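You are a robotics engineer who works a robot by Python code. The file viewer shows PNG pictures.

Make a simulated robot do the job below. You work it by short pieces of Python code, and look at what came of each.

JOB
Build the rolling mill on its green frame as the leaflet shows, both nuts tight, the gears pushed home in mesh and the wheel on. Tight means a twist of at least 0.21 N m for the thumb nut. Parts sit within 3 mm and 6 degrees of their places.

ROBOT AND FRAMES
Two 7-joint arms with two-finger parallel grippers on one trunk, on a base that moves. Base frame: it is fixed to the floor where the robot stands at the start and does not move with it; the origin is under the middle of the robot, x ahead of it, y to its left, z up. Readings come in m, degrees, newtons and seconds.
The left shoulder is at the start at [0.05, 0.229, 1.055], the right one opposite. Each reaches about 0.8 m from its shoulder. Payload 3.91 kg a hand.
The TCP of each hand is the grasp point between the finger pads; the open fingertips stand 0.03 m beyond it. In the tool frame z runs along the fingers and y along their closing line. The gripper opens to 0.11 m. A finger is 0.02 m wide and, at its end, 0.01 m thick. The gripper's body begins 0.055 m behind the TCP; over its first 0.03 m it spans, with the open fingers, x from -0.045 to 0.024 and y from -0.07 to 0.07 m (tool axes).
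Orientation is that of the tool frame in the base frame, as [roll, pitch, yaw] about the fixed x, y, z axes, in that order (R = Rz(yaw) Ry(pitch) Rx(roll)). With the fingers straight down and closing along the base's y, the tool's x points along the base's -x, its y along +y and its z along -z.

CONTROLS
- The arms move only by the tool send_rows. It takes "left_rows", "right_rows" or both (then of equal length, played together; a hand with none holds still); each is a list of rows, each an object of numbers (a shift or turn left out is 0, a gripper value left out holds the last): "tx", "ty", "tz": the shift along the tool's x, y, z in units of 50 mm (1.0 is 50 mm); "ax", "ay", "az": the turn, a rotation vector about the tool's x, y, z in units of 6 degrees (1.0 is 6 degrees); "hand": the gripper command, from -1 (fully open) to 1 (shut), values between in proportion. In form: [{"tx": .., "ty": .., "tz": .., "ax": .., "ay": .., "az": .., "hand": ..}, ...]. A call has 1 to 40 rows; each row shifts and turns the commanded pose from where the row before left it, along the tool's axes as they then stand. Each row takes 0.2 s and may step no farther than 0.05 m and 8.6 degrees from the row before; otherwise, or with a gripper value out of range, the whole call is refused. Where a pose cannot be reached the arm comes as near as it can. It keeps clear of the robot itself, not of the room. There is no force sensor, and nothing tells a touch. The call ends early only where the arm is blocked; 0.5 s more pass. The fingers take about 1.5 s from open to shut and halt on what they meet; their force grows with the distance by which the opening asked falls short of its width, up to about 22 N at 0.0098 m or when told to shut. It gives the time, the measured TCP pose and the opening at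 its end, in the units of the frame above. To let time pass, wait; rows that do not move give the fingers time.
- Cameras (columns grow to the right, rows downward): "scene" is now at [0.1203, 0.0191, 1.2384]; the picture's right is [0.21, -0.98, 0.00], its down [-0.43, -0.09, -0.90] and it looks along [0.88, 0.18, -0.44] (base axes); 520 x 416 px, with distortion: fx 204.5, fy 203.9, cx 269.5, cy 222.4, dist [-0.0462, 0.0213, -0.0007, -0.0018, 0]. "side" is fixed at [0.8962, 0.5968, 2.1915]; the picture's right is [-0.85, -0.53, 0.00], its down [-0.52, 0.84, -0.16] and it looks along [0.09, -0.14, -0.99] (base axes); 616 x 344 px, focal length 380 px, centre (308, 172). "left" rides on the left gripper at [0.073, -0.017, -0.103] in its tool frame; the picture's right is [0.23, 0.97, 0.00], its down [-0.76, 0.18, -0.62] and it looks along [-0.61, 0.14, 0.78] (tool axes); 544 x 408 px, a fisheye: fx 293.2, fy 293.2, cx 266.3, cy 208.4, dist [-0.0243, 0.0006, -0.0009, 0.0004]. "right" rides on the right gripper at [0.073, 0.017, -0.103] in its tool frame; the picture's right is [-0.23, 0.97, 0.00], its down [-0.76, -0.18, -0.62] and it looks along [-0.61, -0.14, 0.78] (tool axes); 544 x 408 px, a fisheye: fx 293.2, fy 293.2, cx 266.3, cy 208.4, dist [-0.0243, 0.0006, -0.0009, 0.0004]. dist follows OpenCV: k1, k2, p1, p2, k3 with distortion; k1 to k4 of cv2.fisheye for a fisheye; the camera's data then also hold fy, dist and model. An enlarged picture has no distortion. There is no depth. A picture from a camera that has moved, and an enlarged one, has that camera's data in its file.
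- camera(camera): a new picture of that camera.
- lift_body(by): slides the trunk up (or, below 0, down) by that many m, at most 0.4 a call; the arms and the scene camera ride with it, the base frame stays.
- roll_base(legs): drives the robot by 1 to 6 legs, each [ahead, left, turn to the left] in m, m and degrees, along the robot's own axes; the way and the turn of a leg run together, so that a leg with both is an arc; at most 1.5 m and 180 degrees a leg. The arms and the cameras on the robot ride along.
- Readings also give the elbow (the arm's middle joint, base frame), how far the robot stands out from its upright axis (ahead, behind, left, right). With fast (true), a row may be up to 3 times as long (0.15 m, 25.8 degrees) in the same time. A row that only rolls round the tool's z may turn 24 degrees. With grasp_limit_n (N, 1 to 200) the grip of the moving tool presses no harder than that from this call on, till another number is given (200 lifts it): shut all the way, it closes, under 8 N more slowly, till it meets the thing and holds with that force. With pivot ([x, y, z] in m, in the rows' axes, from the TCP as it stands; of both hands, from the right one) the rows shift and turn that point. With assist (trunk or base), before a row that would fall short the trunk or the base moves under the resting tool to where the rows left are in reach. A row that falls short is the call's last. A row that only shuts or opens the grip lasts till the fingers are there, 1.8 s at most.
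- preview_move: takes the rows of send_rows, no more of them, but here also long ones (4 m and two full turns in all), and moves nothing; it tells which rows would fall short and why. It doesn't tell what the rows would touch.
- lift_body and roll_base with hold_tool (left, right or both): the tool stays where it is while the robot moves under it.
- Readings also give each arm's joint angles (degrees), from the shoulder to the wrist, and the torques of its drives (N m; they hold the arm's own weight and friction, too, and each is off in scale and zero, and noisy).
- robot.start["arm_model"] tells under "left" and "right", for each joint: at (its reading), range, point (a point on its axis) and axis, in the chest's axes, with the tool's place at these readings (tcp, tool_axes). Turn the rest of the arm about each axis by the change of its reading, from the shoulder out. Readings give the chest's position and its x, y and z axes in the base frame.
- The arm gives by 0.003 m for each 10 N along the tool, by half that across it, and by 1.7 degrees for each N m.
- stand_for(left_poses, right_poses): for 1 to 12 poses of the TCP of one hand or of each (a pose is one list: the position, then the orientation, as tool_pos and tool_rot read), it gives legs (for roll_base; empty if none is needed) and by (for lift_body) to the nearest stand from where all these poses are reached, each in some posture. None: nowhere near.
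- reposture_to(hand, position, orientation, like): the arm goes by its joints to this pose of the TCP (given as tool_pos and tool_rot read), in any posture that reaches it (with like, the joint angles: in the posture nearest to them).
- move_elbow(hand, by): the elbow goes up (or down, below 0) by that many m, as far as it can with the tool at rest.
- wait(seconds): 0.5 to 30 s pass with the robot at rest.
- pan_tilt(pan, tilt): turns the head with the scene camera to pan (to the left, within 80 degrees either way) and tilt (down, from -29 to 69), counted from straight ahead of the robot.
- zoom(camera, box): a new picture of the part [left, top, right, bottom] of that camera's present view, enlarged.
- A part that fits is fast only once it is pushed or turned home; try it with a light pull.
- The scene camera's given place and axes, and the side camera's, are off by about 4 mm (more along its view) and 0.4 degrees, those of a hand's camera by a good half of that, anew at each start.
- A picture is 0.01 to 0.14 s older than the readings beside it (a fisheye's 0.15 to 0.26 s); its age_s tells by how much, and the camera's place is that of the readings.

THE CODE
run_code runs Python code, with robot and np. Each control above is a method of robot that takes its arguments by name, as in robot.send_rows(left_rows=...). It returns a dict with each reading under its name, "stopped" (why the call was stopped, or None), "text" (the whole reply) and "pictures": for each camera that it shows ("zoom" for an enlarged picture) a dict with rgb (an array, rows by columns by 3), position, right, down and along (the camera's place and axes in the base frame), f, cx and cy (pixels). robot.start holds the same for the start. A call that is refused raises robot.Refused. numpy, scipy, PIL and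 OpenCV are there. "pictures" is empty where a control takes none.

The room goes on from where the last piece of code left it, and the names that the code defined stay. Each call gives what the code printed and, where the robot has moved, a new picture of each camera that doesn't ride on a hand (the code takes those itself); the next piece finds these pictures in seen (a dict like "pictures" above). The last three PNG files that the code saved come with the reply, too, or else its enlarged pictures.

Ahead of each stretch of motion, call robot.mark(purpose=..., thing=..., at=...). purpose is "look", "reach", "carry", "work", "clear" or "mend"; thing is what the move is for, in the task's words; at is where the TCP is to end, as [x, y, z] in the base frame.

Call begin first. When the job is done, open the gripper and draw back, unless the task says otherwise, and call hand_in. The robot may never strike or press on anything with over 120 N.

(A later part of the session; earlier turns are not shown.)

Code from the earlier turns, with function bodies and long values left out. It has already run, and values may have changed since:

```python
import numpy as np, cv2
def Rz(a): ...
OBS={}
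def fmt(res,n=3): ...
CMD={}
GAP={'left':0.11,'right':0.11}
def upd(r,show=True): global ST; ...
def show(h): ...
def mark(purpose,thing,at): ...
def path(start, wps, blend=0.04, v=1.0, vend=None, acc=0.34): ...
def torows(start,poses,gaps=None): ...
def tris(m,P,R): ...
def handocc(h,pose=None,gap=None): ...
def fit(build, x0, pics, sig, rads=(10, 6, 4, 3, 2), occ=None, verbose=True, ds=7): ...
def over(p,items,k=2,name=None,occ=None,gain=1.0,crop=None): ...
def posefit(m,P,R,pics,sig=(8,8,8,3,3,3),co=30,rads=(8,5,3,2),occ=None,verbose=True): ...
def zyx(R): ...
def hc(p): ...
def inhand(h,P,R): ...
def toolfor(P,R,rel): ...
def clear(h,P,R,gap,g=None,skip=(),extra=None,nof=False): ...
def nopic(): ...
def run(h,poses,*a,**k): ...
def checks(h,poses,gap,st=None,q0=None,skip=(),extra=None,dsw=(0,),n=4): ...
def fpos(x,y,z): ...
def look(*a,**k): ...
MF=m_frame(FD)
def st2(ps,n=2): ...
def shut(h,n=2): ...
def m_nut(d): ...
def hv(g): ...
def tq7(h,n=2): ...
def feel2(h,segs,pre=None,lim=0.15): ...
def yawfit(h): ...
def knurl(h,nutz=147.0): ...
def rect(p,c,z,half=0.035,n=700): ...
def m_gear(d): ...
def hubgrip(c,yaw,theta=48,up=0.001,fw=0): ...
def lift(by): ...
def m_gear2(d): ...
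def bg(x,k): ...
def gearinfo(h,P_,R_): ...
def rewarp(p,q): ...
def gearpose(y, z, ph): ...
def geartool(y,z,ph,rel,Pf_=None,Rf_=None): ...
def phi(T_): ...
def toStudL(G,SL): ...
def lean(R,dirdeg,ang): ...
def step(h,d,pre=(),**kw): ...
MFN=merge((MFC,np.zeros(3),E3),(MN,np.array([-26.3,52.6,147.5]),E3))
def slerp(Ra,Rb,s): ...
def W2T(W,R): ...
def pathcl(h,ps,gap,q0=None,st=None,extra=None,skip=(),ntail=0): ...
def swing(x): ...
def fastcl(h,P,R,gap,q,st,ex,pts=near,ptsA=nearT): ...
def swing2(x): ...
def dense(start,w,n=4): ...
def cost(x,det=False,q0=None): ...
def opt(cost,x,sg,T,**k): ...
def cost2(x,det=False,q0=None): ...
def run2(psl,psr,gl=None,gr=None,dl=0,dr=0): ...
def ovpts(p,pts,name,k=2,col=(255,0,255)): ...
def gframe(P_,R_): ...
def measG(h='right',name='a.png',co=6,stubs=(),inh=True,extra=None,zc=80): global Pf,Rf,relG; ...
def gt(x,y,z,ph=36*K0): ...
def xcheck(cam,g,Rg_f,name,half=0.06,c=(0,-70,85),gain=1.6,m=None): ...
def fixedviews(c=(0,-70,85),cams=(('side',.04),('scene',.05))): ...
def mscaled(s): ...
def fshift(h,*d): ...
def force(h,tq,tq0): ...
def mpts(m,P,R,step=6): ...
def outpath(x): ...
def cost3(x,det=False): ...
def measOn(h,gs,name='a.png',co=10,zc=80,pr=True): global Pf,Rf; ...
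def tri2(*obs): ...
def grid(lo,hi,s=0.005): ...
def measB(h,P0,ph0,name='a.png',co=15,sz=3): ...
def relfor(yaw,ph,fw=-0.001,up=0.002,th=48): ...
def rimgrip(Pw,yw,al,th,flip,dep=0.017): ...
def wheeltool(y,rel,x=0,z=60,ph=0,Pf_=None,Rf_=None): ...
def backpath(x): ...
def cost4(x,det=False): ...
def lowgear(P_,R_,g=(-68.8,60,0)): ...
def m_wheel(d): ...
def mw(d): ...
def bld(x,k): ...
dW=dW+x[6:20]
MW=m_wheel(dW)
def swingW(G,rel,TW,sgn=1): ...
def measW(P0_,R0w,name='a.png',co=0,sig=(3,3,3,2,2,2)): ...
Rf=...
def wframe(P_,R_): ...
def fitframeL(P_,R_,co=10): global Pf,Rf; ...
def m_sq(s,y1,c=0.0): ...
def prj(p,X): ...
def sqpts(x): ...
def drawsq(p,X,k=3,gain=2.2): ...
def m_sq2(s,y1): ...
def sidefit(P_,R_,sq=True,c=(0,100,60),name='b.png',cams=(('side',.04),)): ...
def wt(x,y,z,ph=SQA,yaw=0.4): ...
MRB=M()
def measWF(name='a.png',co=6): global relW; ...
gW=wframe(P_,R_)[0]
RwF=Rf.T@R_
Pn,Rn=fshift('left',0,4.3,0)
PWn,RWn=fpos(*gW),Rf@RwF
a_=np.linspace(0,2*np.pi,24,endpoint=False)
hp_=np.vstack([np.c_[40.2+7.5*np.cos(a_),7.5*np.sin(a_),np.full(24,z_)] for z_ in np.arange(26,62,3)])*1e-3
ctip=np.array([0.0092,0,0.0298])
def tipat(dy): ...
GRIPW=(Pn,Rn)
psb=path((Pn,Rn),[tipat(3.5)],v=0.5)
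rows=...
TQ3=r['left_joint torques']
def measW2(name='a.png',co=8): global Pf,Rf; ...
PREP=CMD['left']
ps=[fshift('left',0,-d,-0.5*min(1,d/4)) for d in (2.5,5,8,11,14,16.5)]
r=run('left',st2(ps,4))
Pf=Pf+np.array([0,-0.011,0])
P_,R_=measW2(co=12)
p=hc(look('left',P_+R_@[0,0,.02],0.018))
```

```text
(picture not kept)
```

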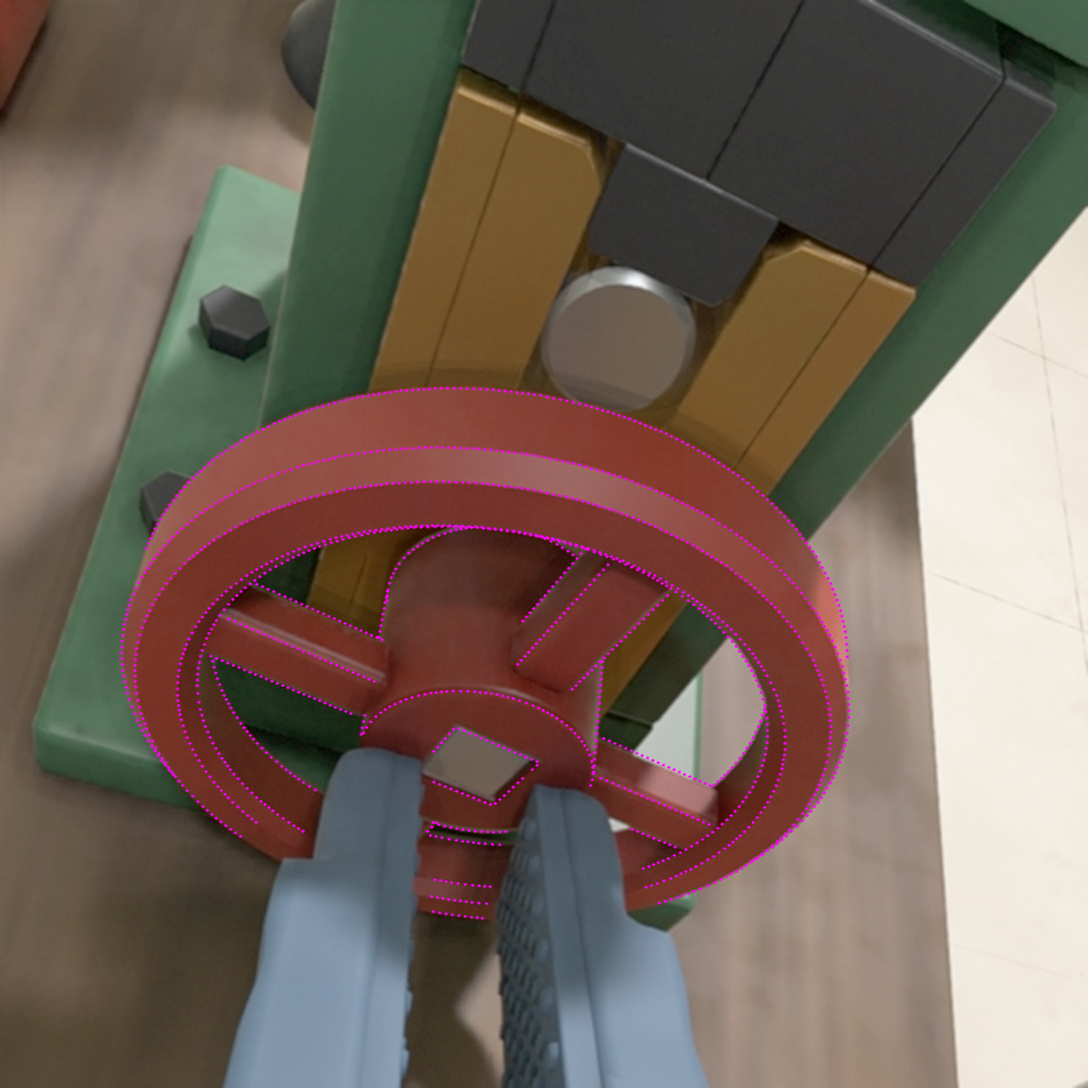

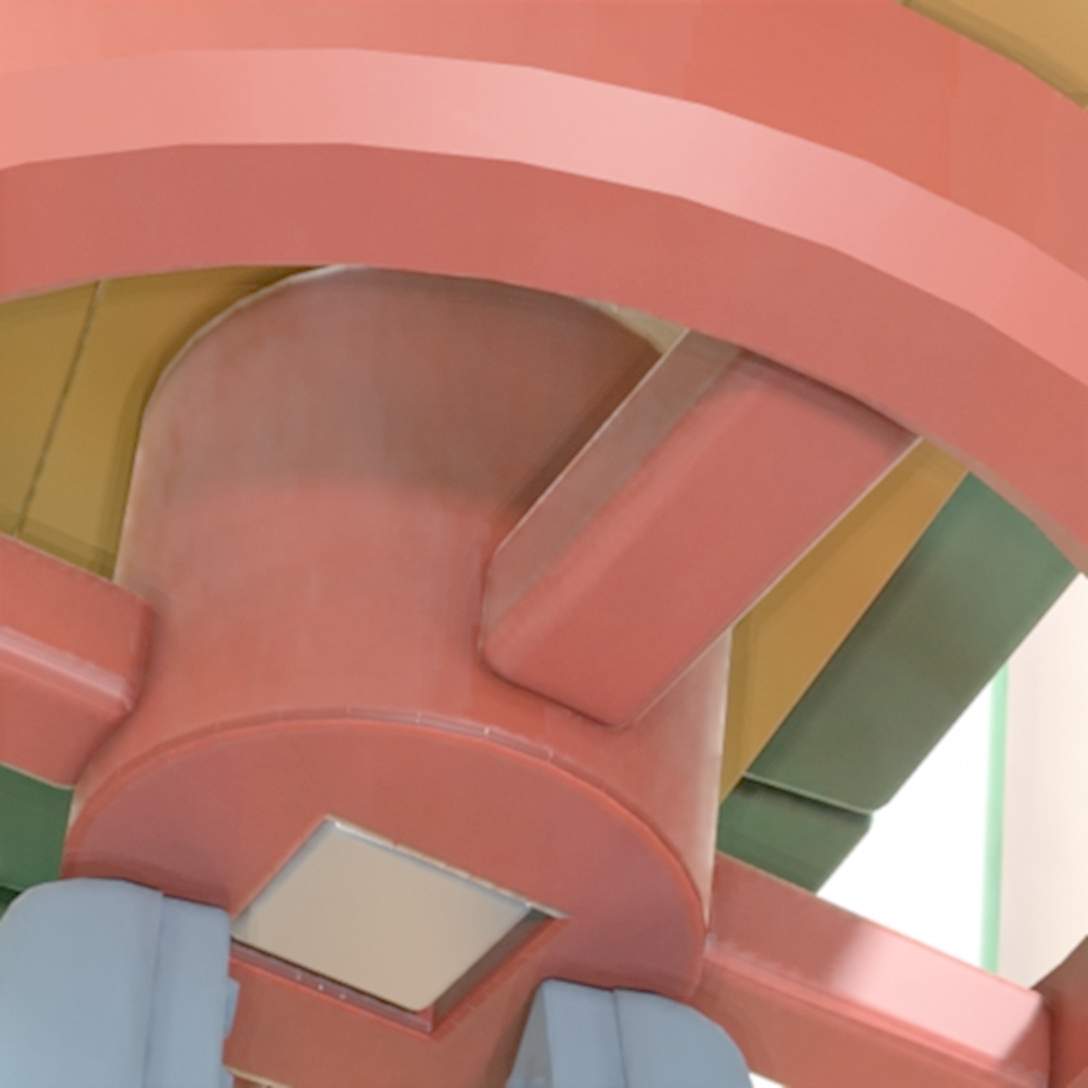

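```python
GW2=(GRIPW[0]+Rf@np.array([0.3,-0.3,-0.4])*1e-3,GRIPW[1])
psb=path(CMD['left'],[PREP],v=0.5); psg=path(PREP,[GW2],v=0.5)
rows=torows(CMD['left'],psb+[psb[-1]])+[{'hand':hv(0.101)},{'tx':0.0}]+torows(PREP,psg+[psg[-1]])
r=robot.send_rows(left_rows=rows); upd(r,False); print(r['stopped']); CMD['left']=GW2; GAP['left']=0.101; show('left')
r=shut('left'); TQ3=r['left_joint torques']
Pf=Pf+np.array([0,0.014,0]); relW=inhand('left',fpos(*gW),Rf@RwF); P_,R_=measWF(co=8)
ps=[fshift('left',0,d,0) for d in (1.5,3,4.5,5.5)]
r=run('left',st2(ps,3)); P_,R_=measWF(co=10); print(force('left',r['left_joint torques'],TQ3))
p=hc(look('left',P_+R_@[0,0,.025],0.012)); over(p,[],2,'b.png',gain=2.0)
```

```text
None
left P [0.6237 0.913  0.8719] yaw,tilt,roll [102.5 -61.   14.2] gap 0.1014 q [  50.2   31.6 -101.2   93.7  127.2   -9.8  105.8] sw 85 | meas-cmd mm [4.3 0.3 1.6] deg [ 0.08 -0.19  0.59]
   torq [10.2, -0.09, 5.04, 3.42, 0.09, 0.07, -0.05]
left P [0.6235 0.913  0.8713] yaw,tilt,roll [102.5 -61.1  14.1] gap 0.0897 q [  50.1   31.8 -101.2   93.9  127.1   -9.6  105.8] sw 85 | meas-cmd mm [4.1 0.3 1. ] deg [-0.01 -0.26  0.67]
   torq [9.44, -0.72, 4.32, 4.6, 0.07, -0.3, 0.02]
fit [ 0.45 -0.63 -2.02  0.23  0.81  0.37] 
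 sd [0.08 0.1  0.19 0.1  0.27 0.1 ] ['n491 med0.31']
wheel [0.6174 0.8795 0.8599] [ -4.17  80.82 -93.36]  rim centre in hand [-2.52  0.3  18.03] axis in hand [-0.48  -0.006 -0.877]
slip [ 0.46 -0.6  -2.03] [0.21 0.81 0.38]
fit [-0.34 -1.52 -0.55  0.27 -0.04  0.25] 
 sd [0.1  0.13 0.1  0.06 0.04 0.07] ['n326 med0.50', 'n460 med0.49']
frame [0.618  0.8127 0.8014] [-0.55  0.12 -0.37]  wheel in frame (array([-1.37, 66.47, 58.89]), array([ 0.3 , -0.17]), np.float64(-9.28))
t 465.8 stand [ 0.2794  1.0031  1.2833 -7.5   ]
left P [0.6236 0.9197 0.8702] yaw,tilt,roll [102.7 -61.2  14.3] gap 0.0897 q [  49.2   32.7 -100.    94.1  127.1  -10.6  104.9] sw 85 | meas-cmd mm [ 4.1  1.5 -0.1] deg [-0.13 -0.18  0.7 ]
   torq [9.03, 1.51, 3.32, 2.88, -0.02, -0.15, 0.03]
fit [ 0.01  0.02 -0.03  0.02  0.04  0.03] 
 sd [0.08 0.09 0.18 0.09 0.25 0.1 ] ['n501 med0.31']
wheel [0.6175 0.8851 0.8598] [ -4.06  80.86 -93.28]  rim centre in hand [-2.55  0.3  18.02] axis in hand [-0.48  -0.005 -0.877]
slip [ 0.01  0.02 -0.03] [0.02 0.04 0.03]
fit [ 0.28  0.13 -0.04  0.13 -0.07  0.12] 
 sd [0.1  0.14 0.11 0.07 0.04 0.07] ['n336 med0.53', 'n458 med0.56']
frame [0.6182 0.8132 0.8012] [-0.44  0.05 -0.23]  wheel in frame (array([-1.32, 71.57, 58.9 ]), array([ 0.39, -0.29]), np.float64(-9.17))
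(array([ 1.1538,  3.1765, -2.5894]), array([ 0.07, -0.01, -0.09,  0.02,  0.05,  0.06,  0.01]))
at 466 s; pictures: scene, side, z.png, a.png, b.png
```

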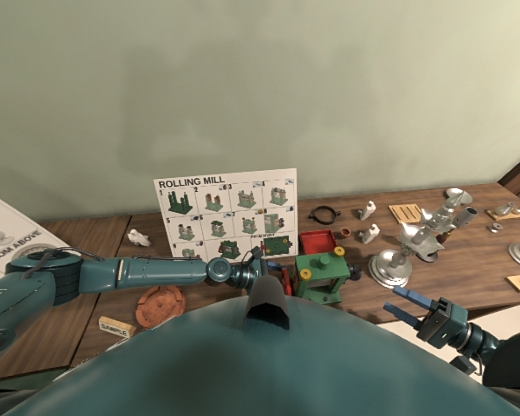

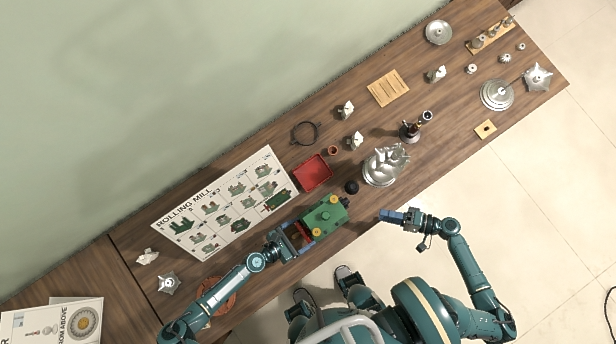

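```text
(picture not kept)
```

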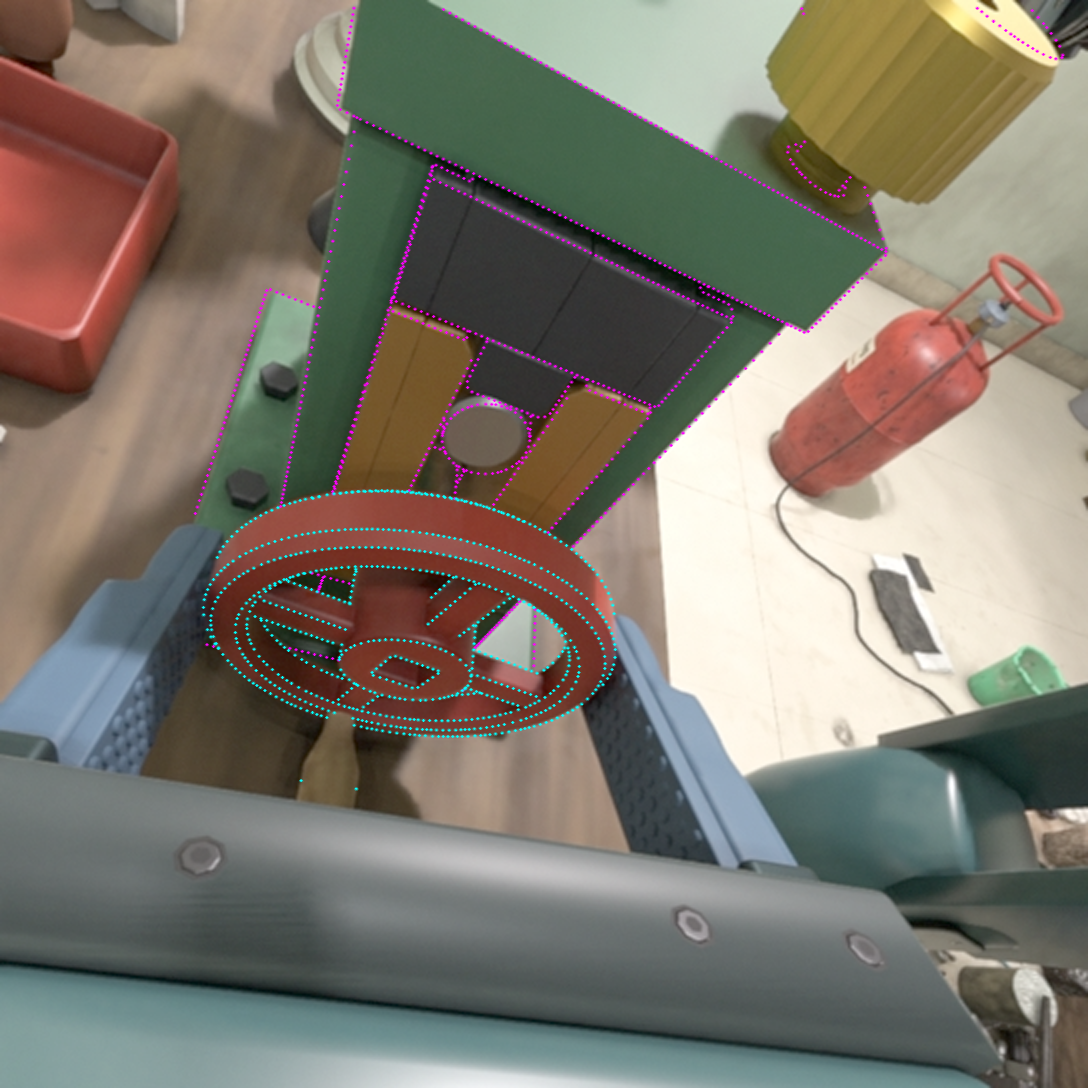

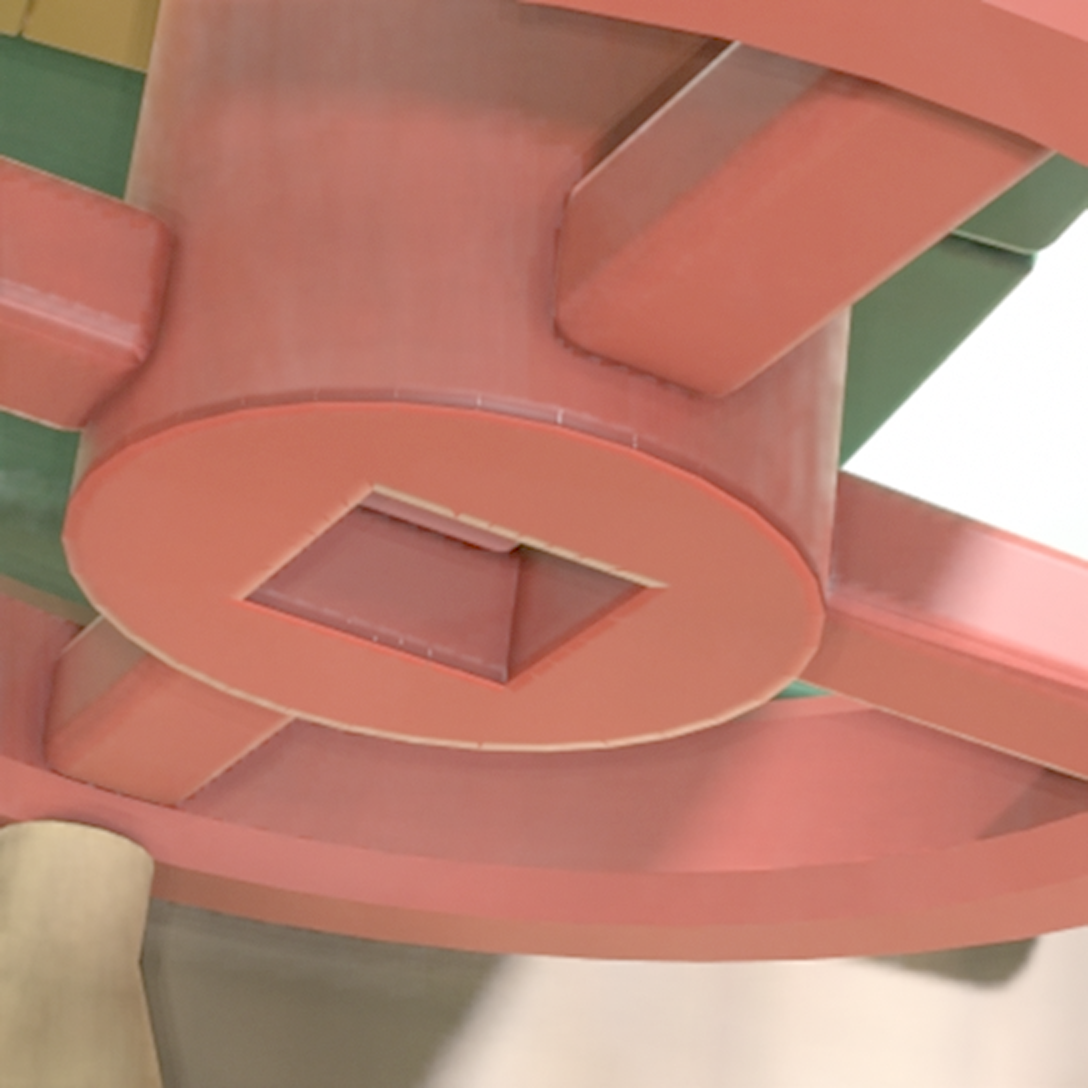

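```python
PfLL,RfLL=Pf.copy(),Rf.copy()
Pf,Rf=np.array([0.6232,0.8125,0.801]),Rz(-0.5)
o=measOn('right',[(-70.5,60,-1),(-70.8,100,19)],co=8)
pm=hc(look('right',fpos(0,0,80),0.075)); pl=hc(look('right',fpos(-10,35,75),0.03)); nopic()
P1,R1=posefit(MFN,Pf,Rf,[pm,pl],sig=(3,3,3,.6,.6,.6),co=0,rads=(6,4,3,2))
for z in (60,100):
    x=fit(lambda x,k:(MRB,P1+R1@np.array([0,x[1],z+x[0]])*1e-3,R1),np.zeros(2),[pl],(1,2),(10,6,4,3,2),tris(MF,P1,R1),False); print('roll',z,x.round(2))
over(pl,[(MFN,P1,R1)],2,'b.png',gain=1.5)
PfRR,RfRR=Pf.copy(),Rf.copy(); Pf,Rf=PfLL.copy(),RfLL.copy()
sidefit(P_,R_,sq=False,c=(0,60,60),name='c.png',cams=(('side',.055),))
```

```text
fit [-0.05 -0.7   0.29 -0.28 -0.   -0.45] 
 sd [0.12 0.1  0.08 0.04 0.07 0.05] ['n767 med0.61', 'n363 med0.79']
  gear x,y,z,phase [  0.7  -71.    59.87   0.14]
  gear x,y,z,phase [  1.16 -71.27  99.7   17.65]
fit [ 0.4   0.05 -0.09 -0.05  0.08 -0.18] 
 sd [0.1  0.11 0.05 0.03 0.05 0.04] ['n876 med0.66', 'n541 med0.57']
roll 60 [-0.03 -1.21]
roll 100 [0.29 0.45]
side n [ 1.   -0.    0.01] wheel shift [-0.21 -0.16 -0.48] -> (array([-1.52, 71.41, 58.9 ]), array([-0.09, -0.29]), np.float64(-9.17)) n.c -1.53
at 466 s; pictures: b.png, z.png, c.png
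```

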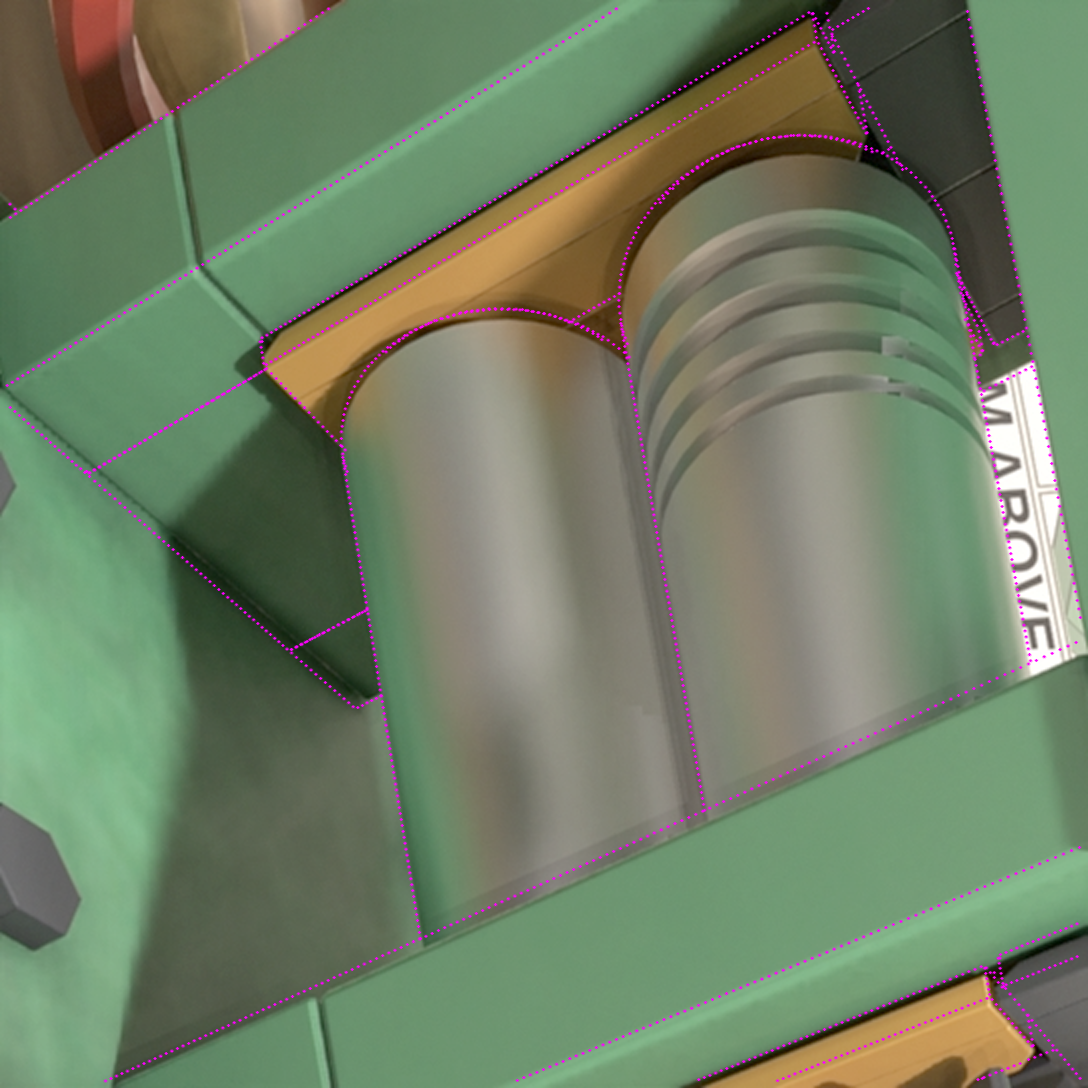

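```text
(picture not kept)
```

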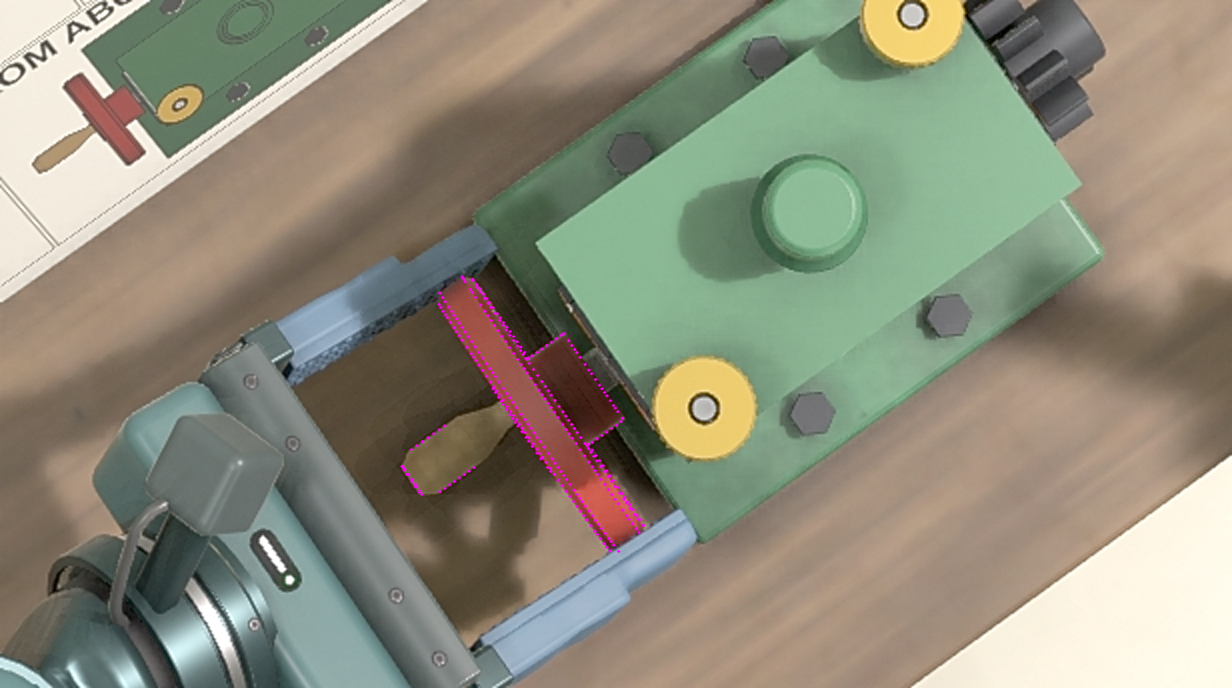

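```python
g,t,ph=wframe(P_,R_); RwF=Rf.T@R_
def wmove(dx,y,dph):
    return toolfor(fpos(g[0]+dx,y,g[2]+0.3),Rf@RwF@Rz(dph),relW)
ps=[wmove(0,70.5,0),wmove(0.1,68.5,1),wmove(0.3,66.5,3),wmove(0.5,65.3,5.5),wmove(0.7,65.5,7.5),wmove(0.8,66.6,8.6),wmove(0.8,67.2,8.6)]
checks('left',ps,.101,skip=('wheel','rollsin'),n=4)
mark('work','wheel',ps[-1][0]); r=run('left',st2(ps)); P_,R_=measWF(co=6); print(force('left',r['left_joint torques'],TQ3))
p=hc(look('left',P_+R_@[0,0,.025],0.012)); over(p,[],2,'b.png',gain=2.0)
PfLL,RfLL=Pf.copy(),Rf.copy(); Pf,Rf=PfRR.copy(),RfRR.copy(); o=measOn('right',[(-71,60,-3),(-71.2,100,19)],name='c.png',co=4); PfRR,RfRR=Pf.copy(),Rf.copy(); Pf,Rf=PfLL.copy(),RfLL.copy()
```

```text
rows 7 sw [85 84 84 83 83 83 83 83] margin 32 err 0.0000 qend [ 49  31 -98  90 132 -18 107]
   dsw 0 f-@4/frame 15, f-@4/bushes 23, f-@6/table 33, f+u@5/blockL 40
t 467.7 stand [ 0.2793  1.0031  1.2833 -7.5   ]
left P [0.6248 0.9131 0.8707] yaw,tilt,roll [116.4 -58.4  30.7] gap 0.0897 q [ 48.1  31.2 -96.9  90.3 131.7 -18.1 107.4] sw 83 | meas-cmd mm [ 2.9 -0.8  0.5] deg [-0.31 -0.1   0.31]
   torq [9.11, 1.06, 3.71, 2.47, 0.09, -0.18, 0.03]
fit [-0.01  0.02  0.    0.14 -0.14 -0.04] 
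 sd [0.09 0.09 0.17 0.09 0.24 0.09] ['n517 med0.31']
wheel [0.6182 0.8807 0.8601] [ -30.5    89.24 -119.63]  rim centre in hand [-2.52  0.31 17.98] axis in hand [-0.477 -0.006 -0.879]
slip [-0.01  0.02  0.  ] [ 0.14 -0.14 -0.04]
fit [-0.4   1.27 -0.16  0.19  0.26 -0.4 ] 
 sd [0.06 0.11 0.07 0.05 0.04 0.04] ['n458 med0.44', 'n537 med0.33']
frame [0.6182 0.8146 0.8008] [-0.84  0.3  -0.05]  wheel in frame (array([-1.28, 66.09, 59.35]), array([ 0.03, -0.33]), np.float64(-0.97))
(array([ 2.1165,  1.2302, -3.7291]), array([ 0.  , -0.04,  0.04, -0.12,  0.26, -0.25,  0.01]))
fit [-0.03  0.06 -0.05 -0.07  0.08 -0.01] 
 sd [0.12 0.1  0.08 0.04 0.07 0.05] ['n758 med0.60', 'n378 med0.93']
  gear x,y,z,phase [  0.69 -71.17  60.15  -2.91]
  gear x,y,z,phase [  1.05 -71.29  99.66  22.12]
at 468 s; pictures: scene, side, b.png, z.png, c.png
```

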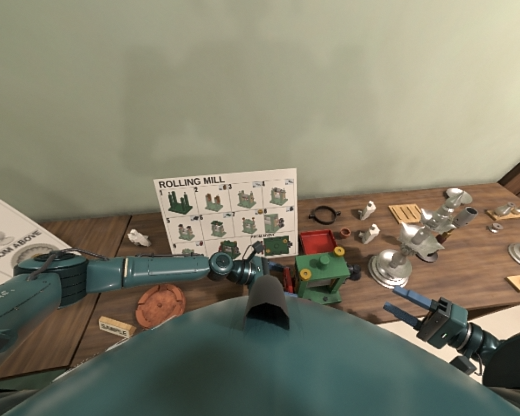

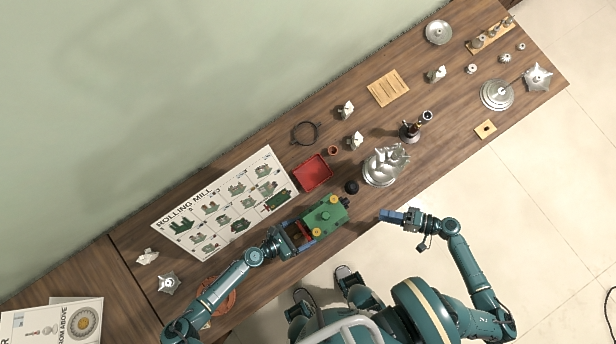

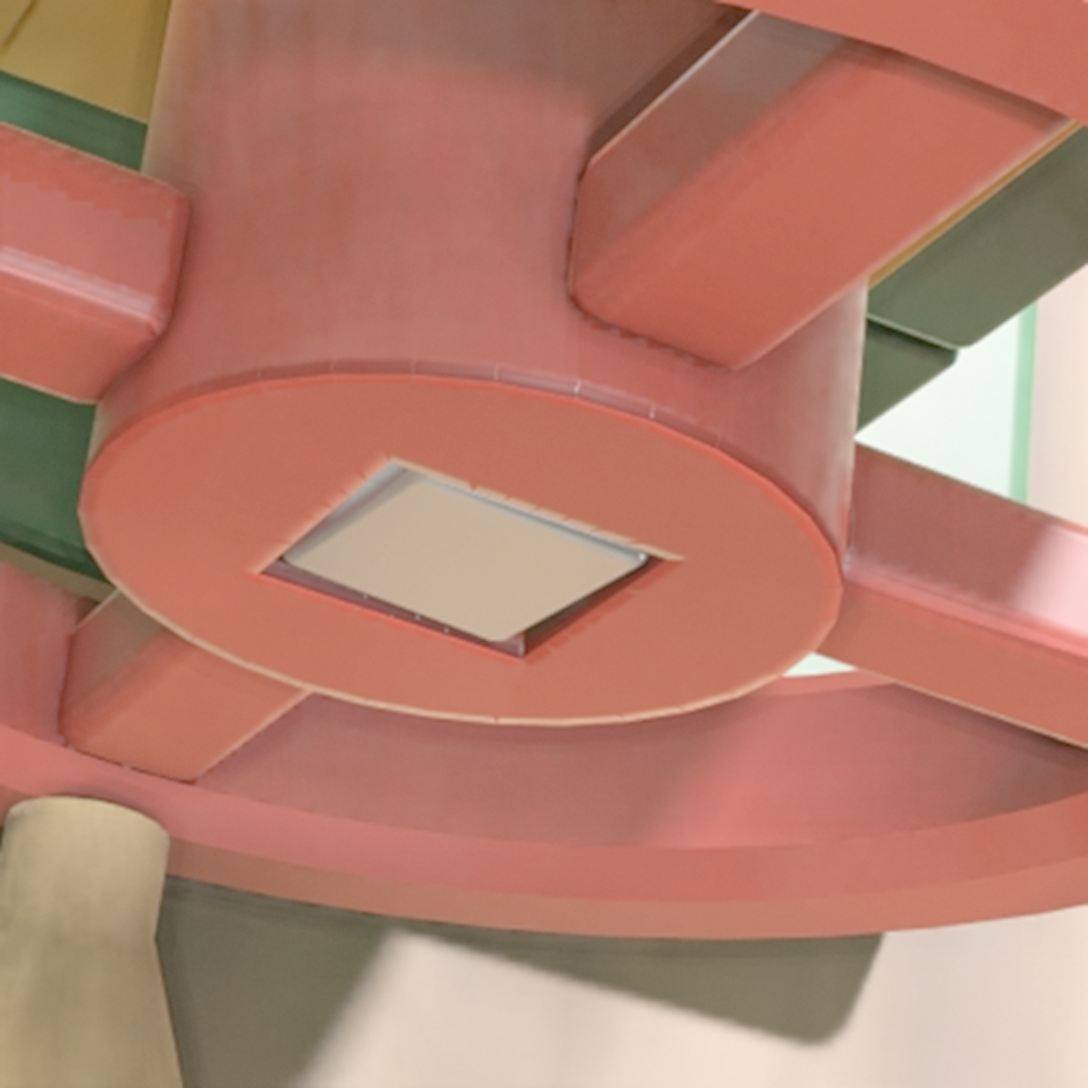

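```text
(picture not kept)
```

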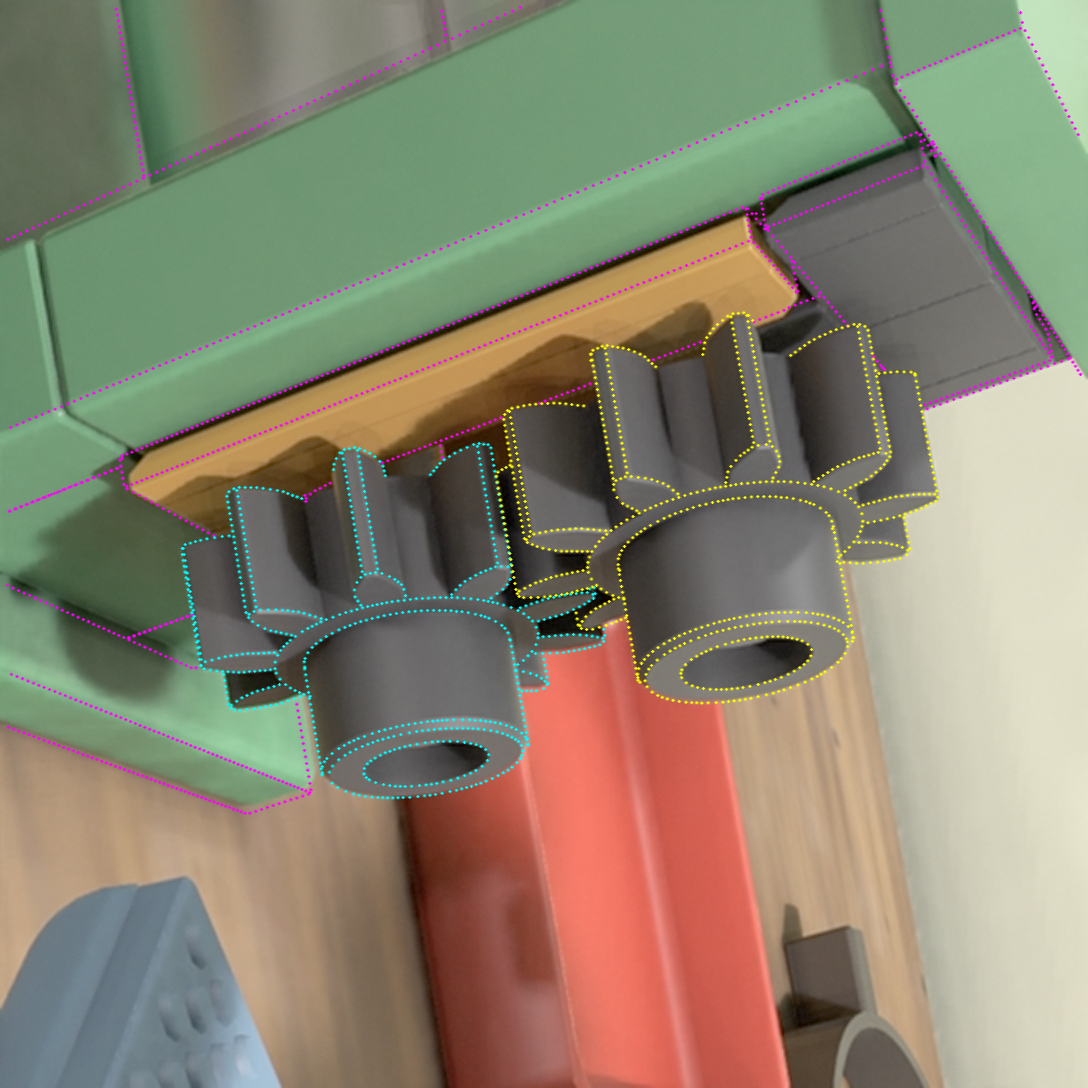

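```python
ps=[fshift('left',0.2,1.0,0),fshift('left',0.3,1.7,0)]
r=run('left',st2(ps)); P_,R_=measWF(co=4); sidefit(P_,R_,sq=False,c=(0,60,60),name='c.png',cams=(('side',.055),))
p=hc(look('left',P_+R_@[0,0,.025],0.012)); over(p,[],2,'b.png',gain=2.0)
```

```text
t 468.6 stand [ 0.2805  1.0016  1.2827 -7.5   ]
left P [0.6248 0.9135 0.8707] yaw,tilt,roll [116.4 -58.5  30.6] gap 0.0897 q [ 49.3  31.3 -98.4  90.6 134.5 -17.4 105.5] sw 84 | meas-cmd mm [ 2.6 -2.   0.5] deg [-0.38 -0.19  0.39]
   torq [9.83, 1.48, 3.56, 2.24, 0.12, -0.15, 0.01]
fit [-0.02 -0.03 -0.02  0.05  0.03 -0.  ] 
 sd [0.09 0.09 0.17 0.09 0.25 0.1 ] ['n505 med0.32']
wheel [0.6185 0.8824 0.8601] [ -28.38   89.29 -117.51]  rim centre in hand [-2.51  0.32 18.01] axis in hand [-0.477 -0.005 -0.879]
slip [-0.02 -0.03 -0.02] [ 0.05  0.03 -0.  ]
fit [ 1.03  0.53 -0.    0.05 -0.06 -0.02] 
 sd [0.06 0.12 0.07 0.05 0.04 0.04] ['n453 med0.46', 'n536 med0.38']
frame [0.6185 0.8159 0.8007] [-0.86  0.24  0.01]  wheel in frame (array([-1.28, 66.45, 59.36]), array([ 0.02, -0.33]), np.float64(-0.87))
side n [ 1.   -0.    0.01] wheel shift [0.24 0.53 0.03] -> (array([-1.04, 66.98, 59.36]), array([ 0.05, -0.33]), np.float64(-0.87)) n.c -1.05
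at 469 s; pictures: scene, side, z.png, c.png, b.png
```

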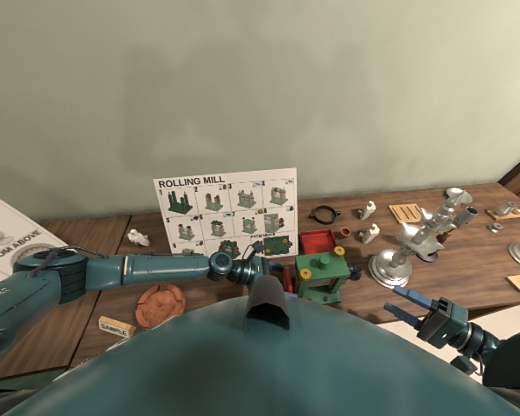

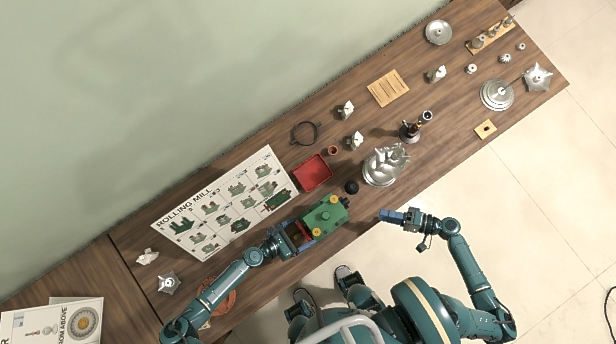

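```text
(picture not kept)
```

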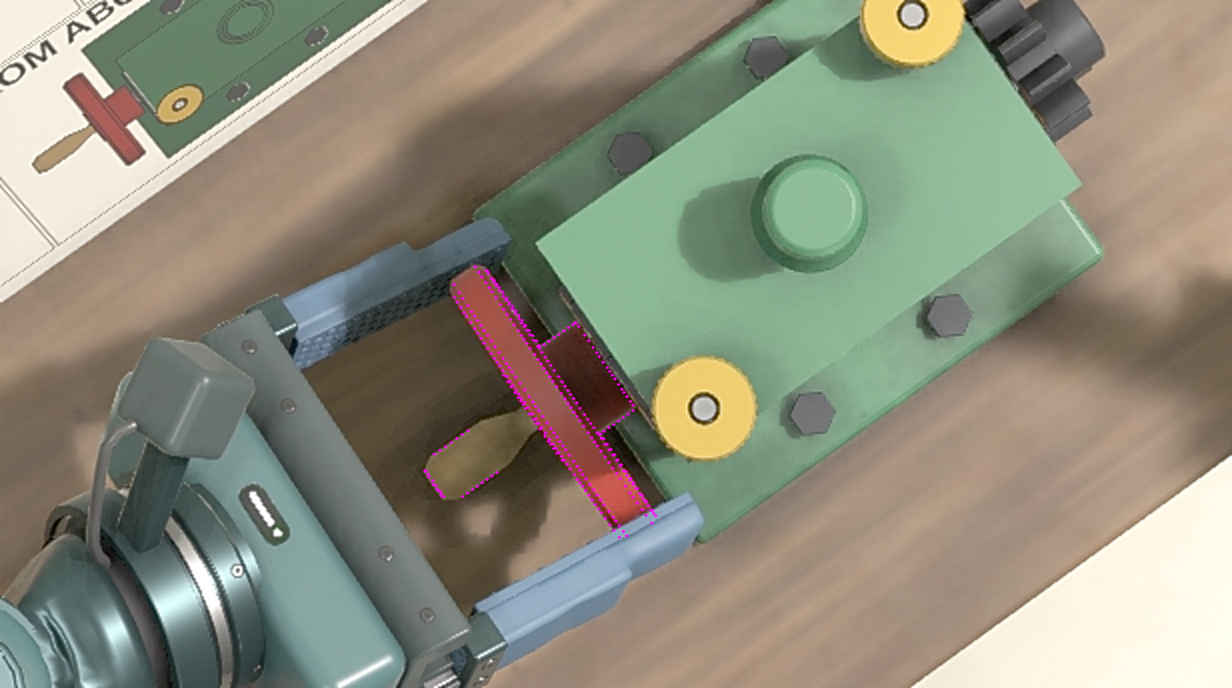

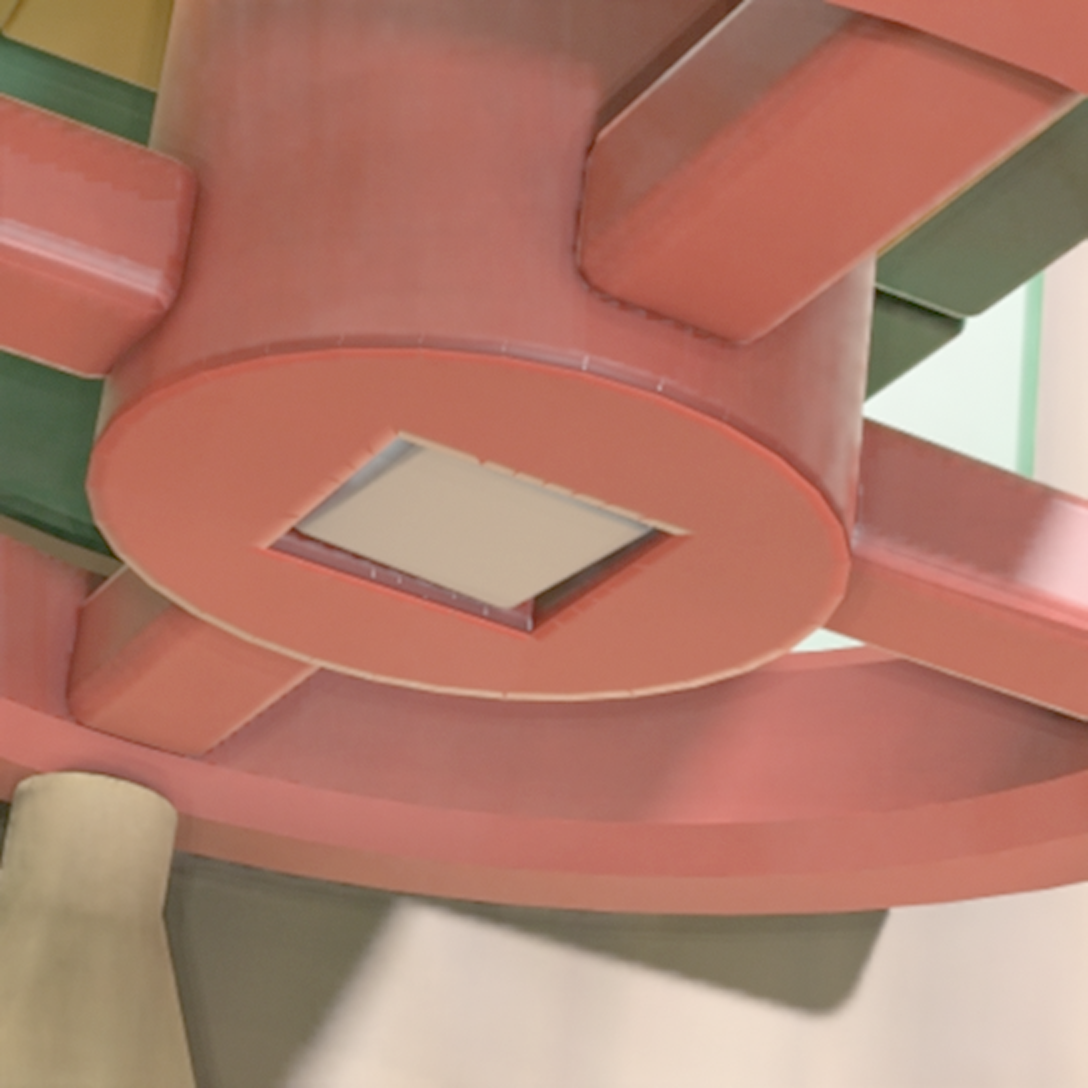

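```python
ps=[fshift('left',0,0.7,0),fshift('left',0,1.3,0)]
r=run('left',st2(ps)); P_,R_=measWF(co=4); sidefit(P_,R_,sq=False,c=(0,60,60),name='c.png',cams=(('side',.055),))
p=hc(look('left',P_+R_@[0,0,.025],0.012)); over(p,[],2,'b.png',gain=2.0)
PfLL,RfLL=Pf.copy(),Rf.copy(); Pf,Rf=PfRR.copy(),RfRR.copy(); o=measOn('right',[(-71,60,-3),(-71.2,100,22)],name='c.png',co=4); PfRR,RfRR=Pf.copy(),Rf.copy(); Pf,Rf=PfLL.copy(),RfLL.copy()
```

```text
t 469.5 stand [ 0.2806  1.0015  1.2827 -7.5   ]
left P [0.6255 0.9151 0.8713] yaw,tilt,roll [116.4 -58.5  30.6] gap 0.0897 q [ 49.2  31.5 -98.2  90.7 134.5 -17.6 105.3] sw 84 | meas-cmd mm [ 3.4 -1.7  1.1] deg [-0.38 -0.19  0.39]
   torq [9.87, 2.18, 3.3, 2.27, 0.0, -0.06, 0.03]
fit [-0.01 -0.02 -0.04  0.02  0.09 -0.02] 
 sd [0.1  0.09 0.17 0.09 0.25 0.1 ] ['n509 med0.29']
wheel [0.6185 0.8837 0.8601] [ -30.76   89.38 -119.87]  rim centre in hand [-2.54  0.32 18.04] axis in hand [-0.476 -0.006 -0.879]
slip [-0.01 -0.02 -0.04] [ 0.02  0.09 -0.02]
fit [ 0.72  0.18 -0.6  -0.01  0.01  0.02] 
 sd [0.06 0.11 0.07 0.05 0.04 0.04] ['n460 med0.47', 'n561 med0.40']
frame [0.6185 0.8156 0.8007] [-0.84  0.25 -0.  ]  wheel in frame (array([-1.27, 68.09, 59.32]), array([ 0.05, -0.31]), np.float64(-0.79))
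side n [ 1.   -0.    0.01] wheel shift [0.38 0.27 0.07] -> (array([-0.89, 68.36, 59.33]), array([ 0.12, -0.31]), np.float64(-0.79)) n.c -0.90
fit [-0.04  0.33 -0.02 -0.    0.04 -0.  ] 
 sd [0.12 0.1  0.08 0.04 0.07 0.05] ['n760 med0.62', 'n363 med0.84']
  gear x,y,z,phase [  0.61 -71.19  60.21  -3.01]
  gear x,y,z,phase [  0.96 -71.32  99.75  22.17]
at 470 s; pictures: scene, side, b.png, z.png, c.png
```

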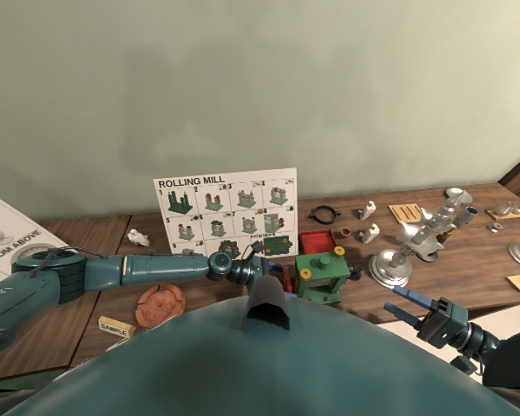

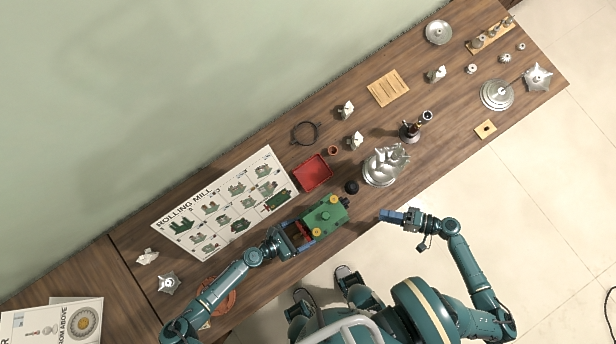

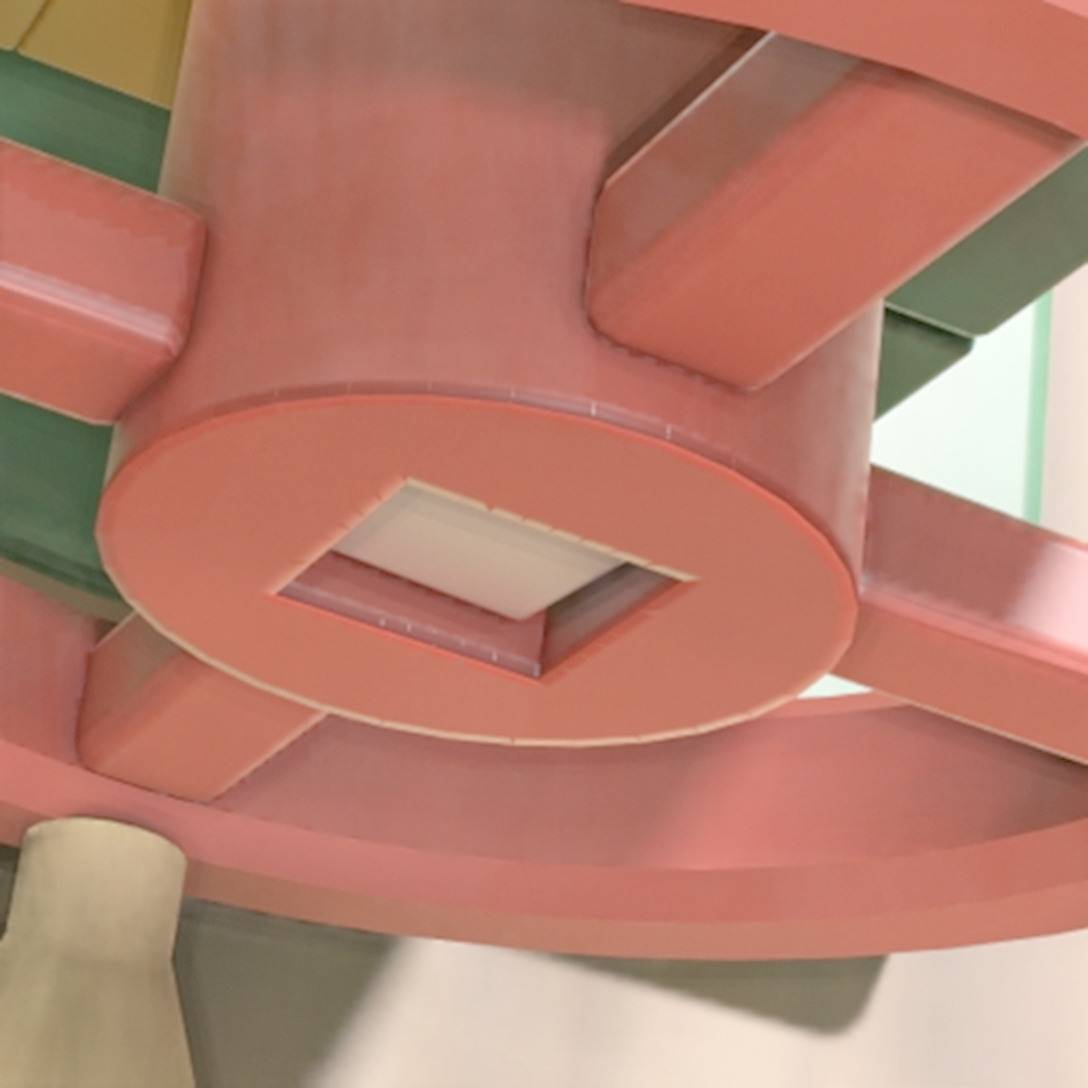

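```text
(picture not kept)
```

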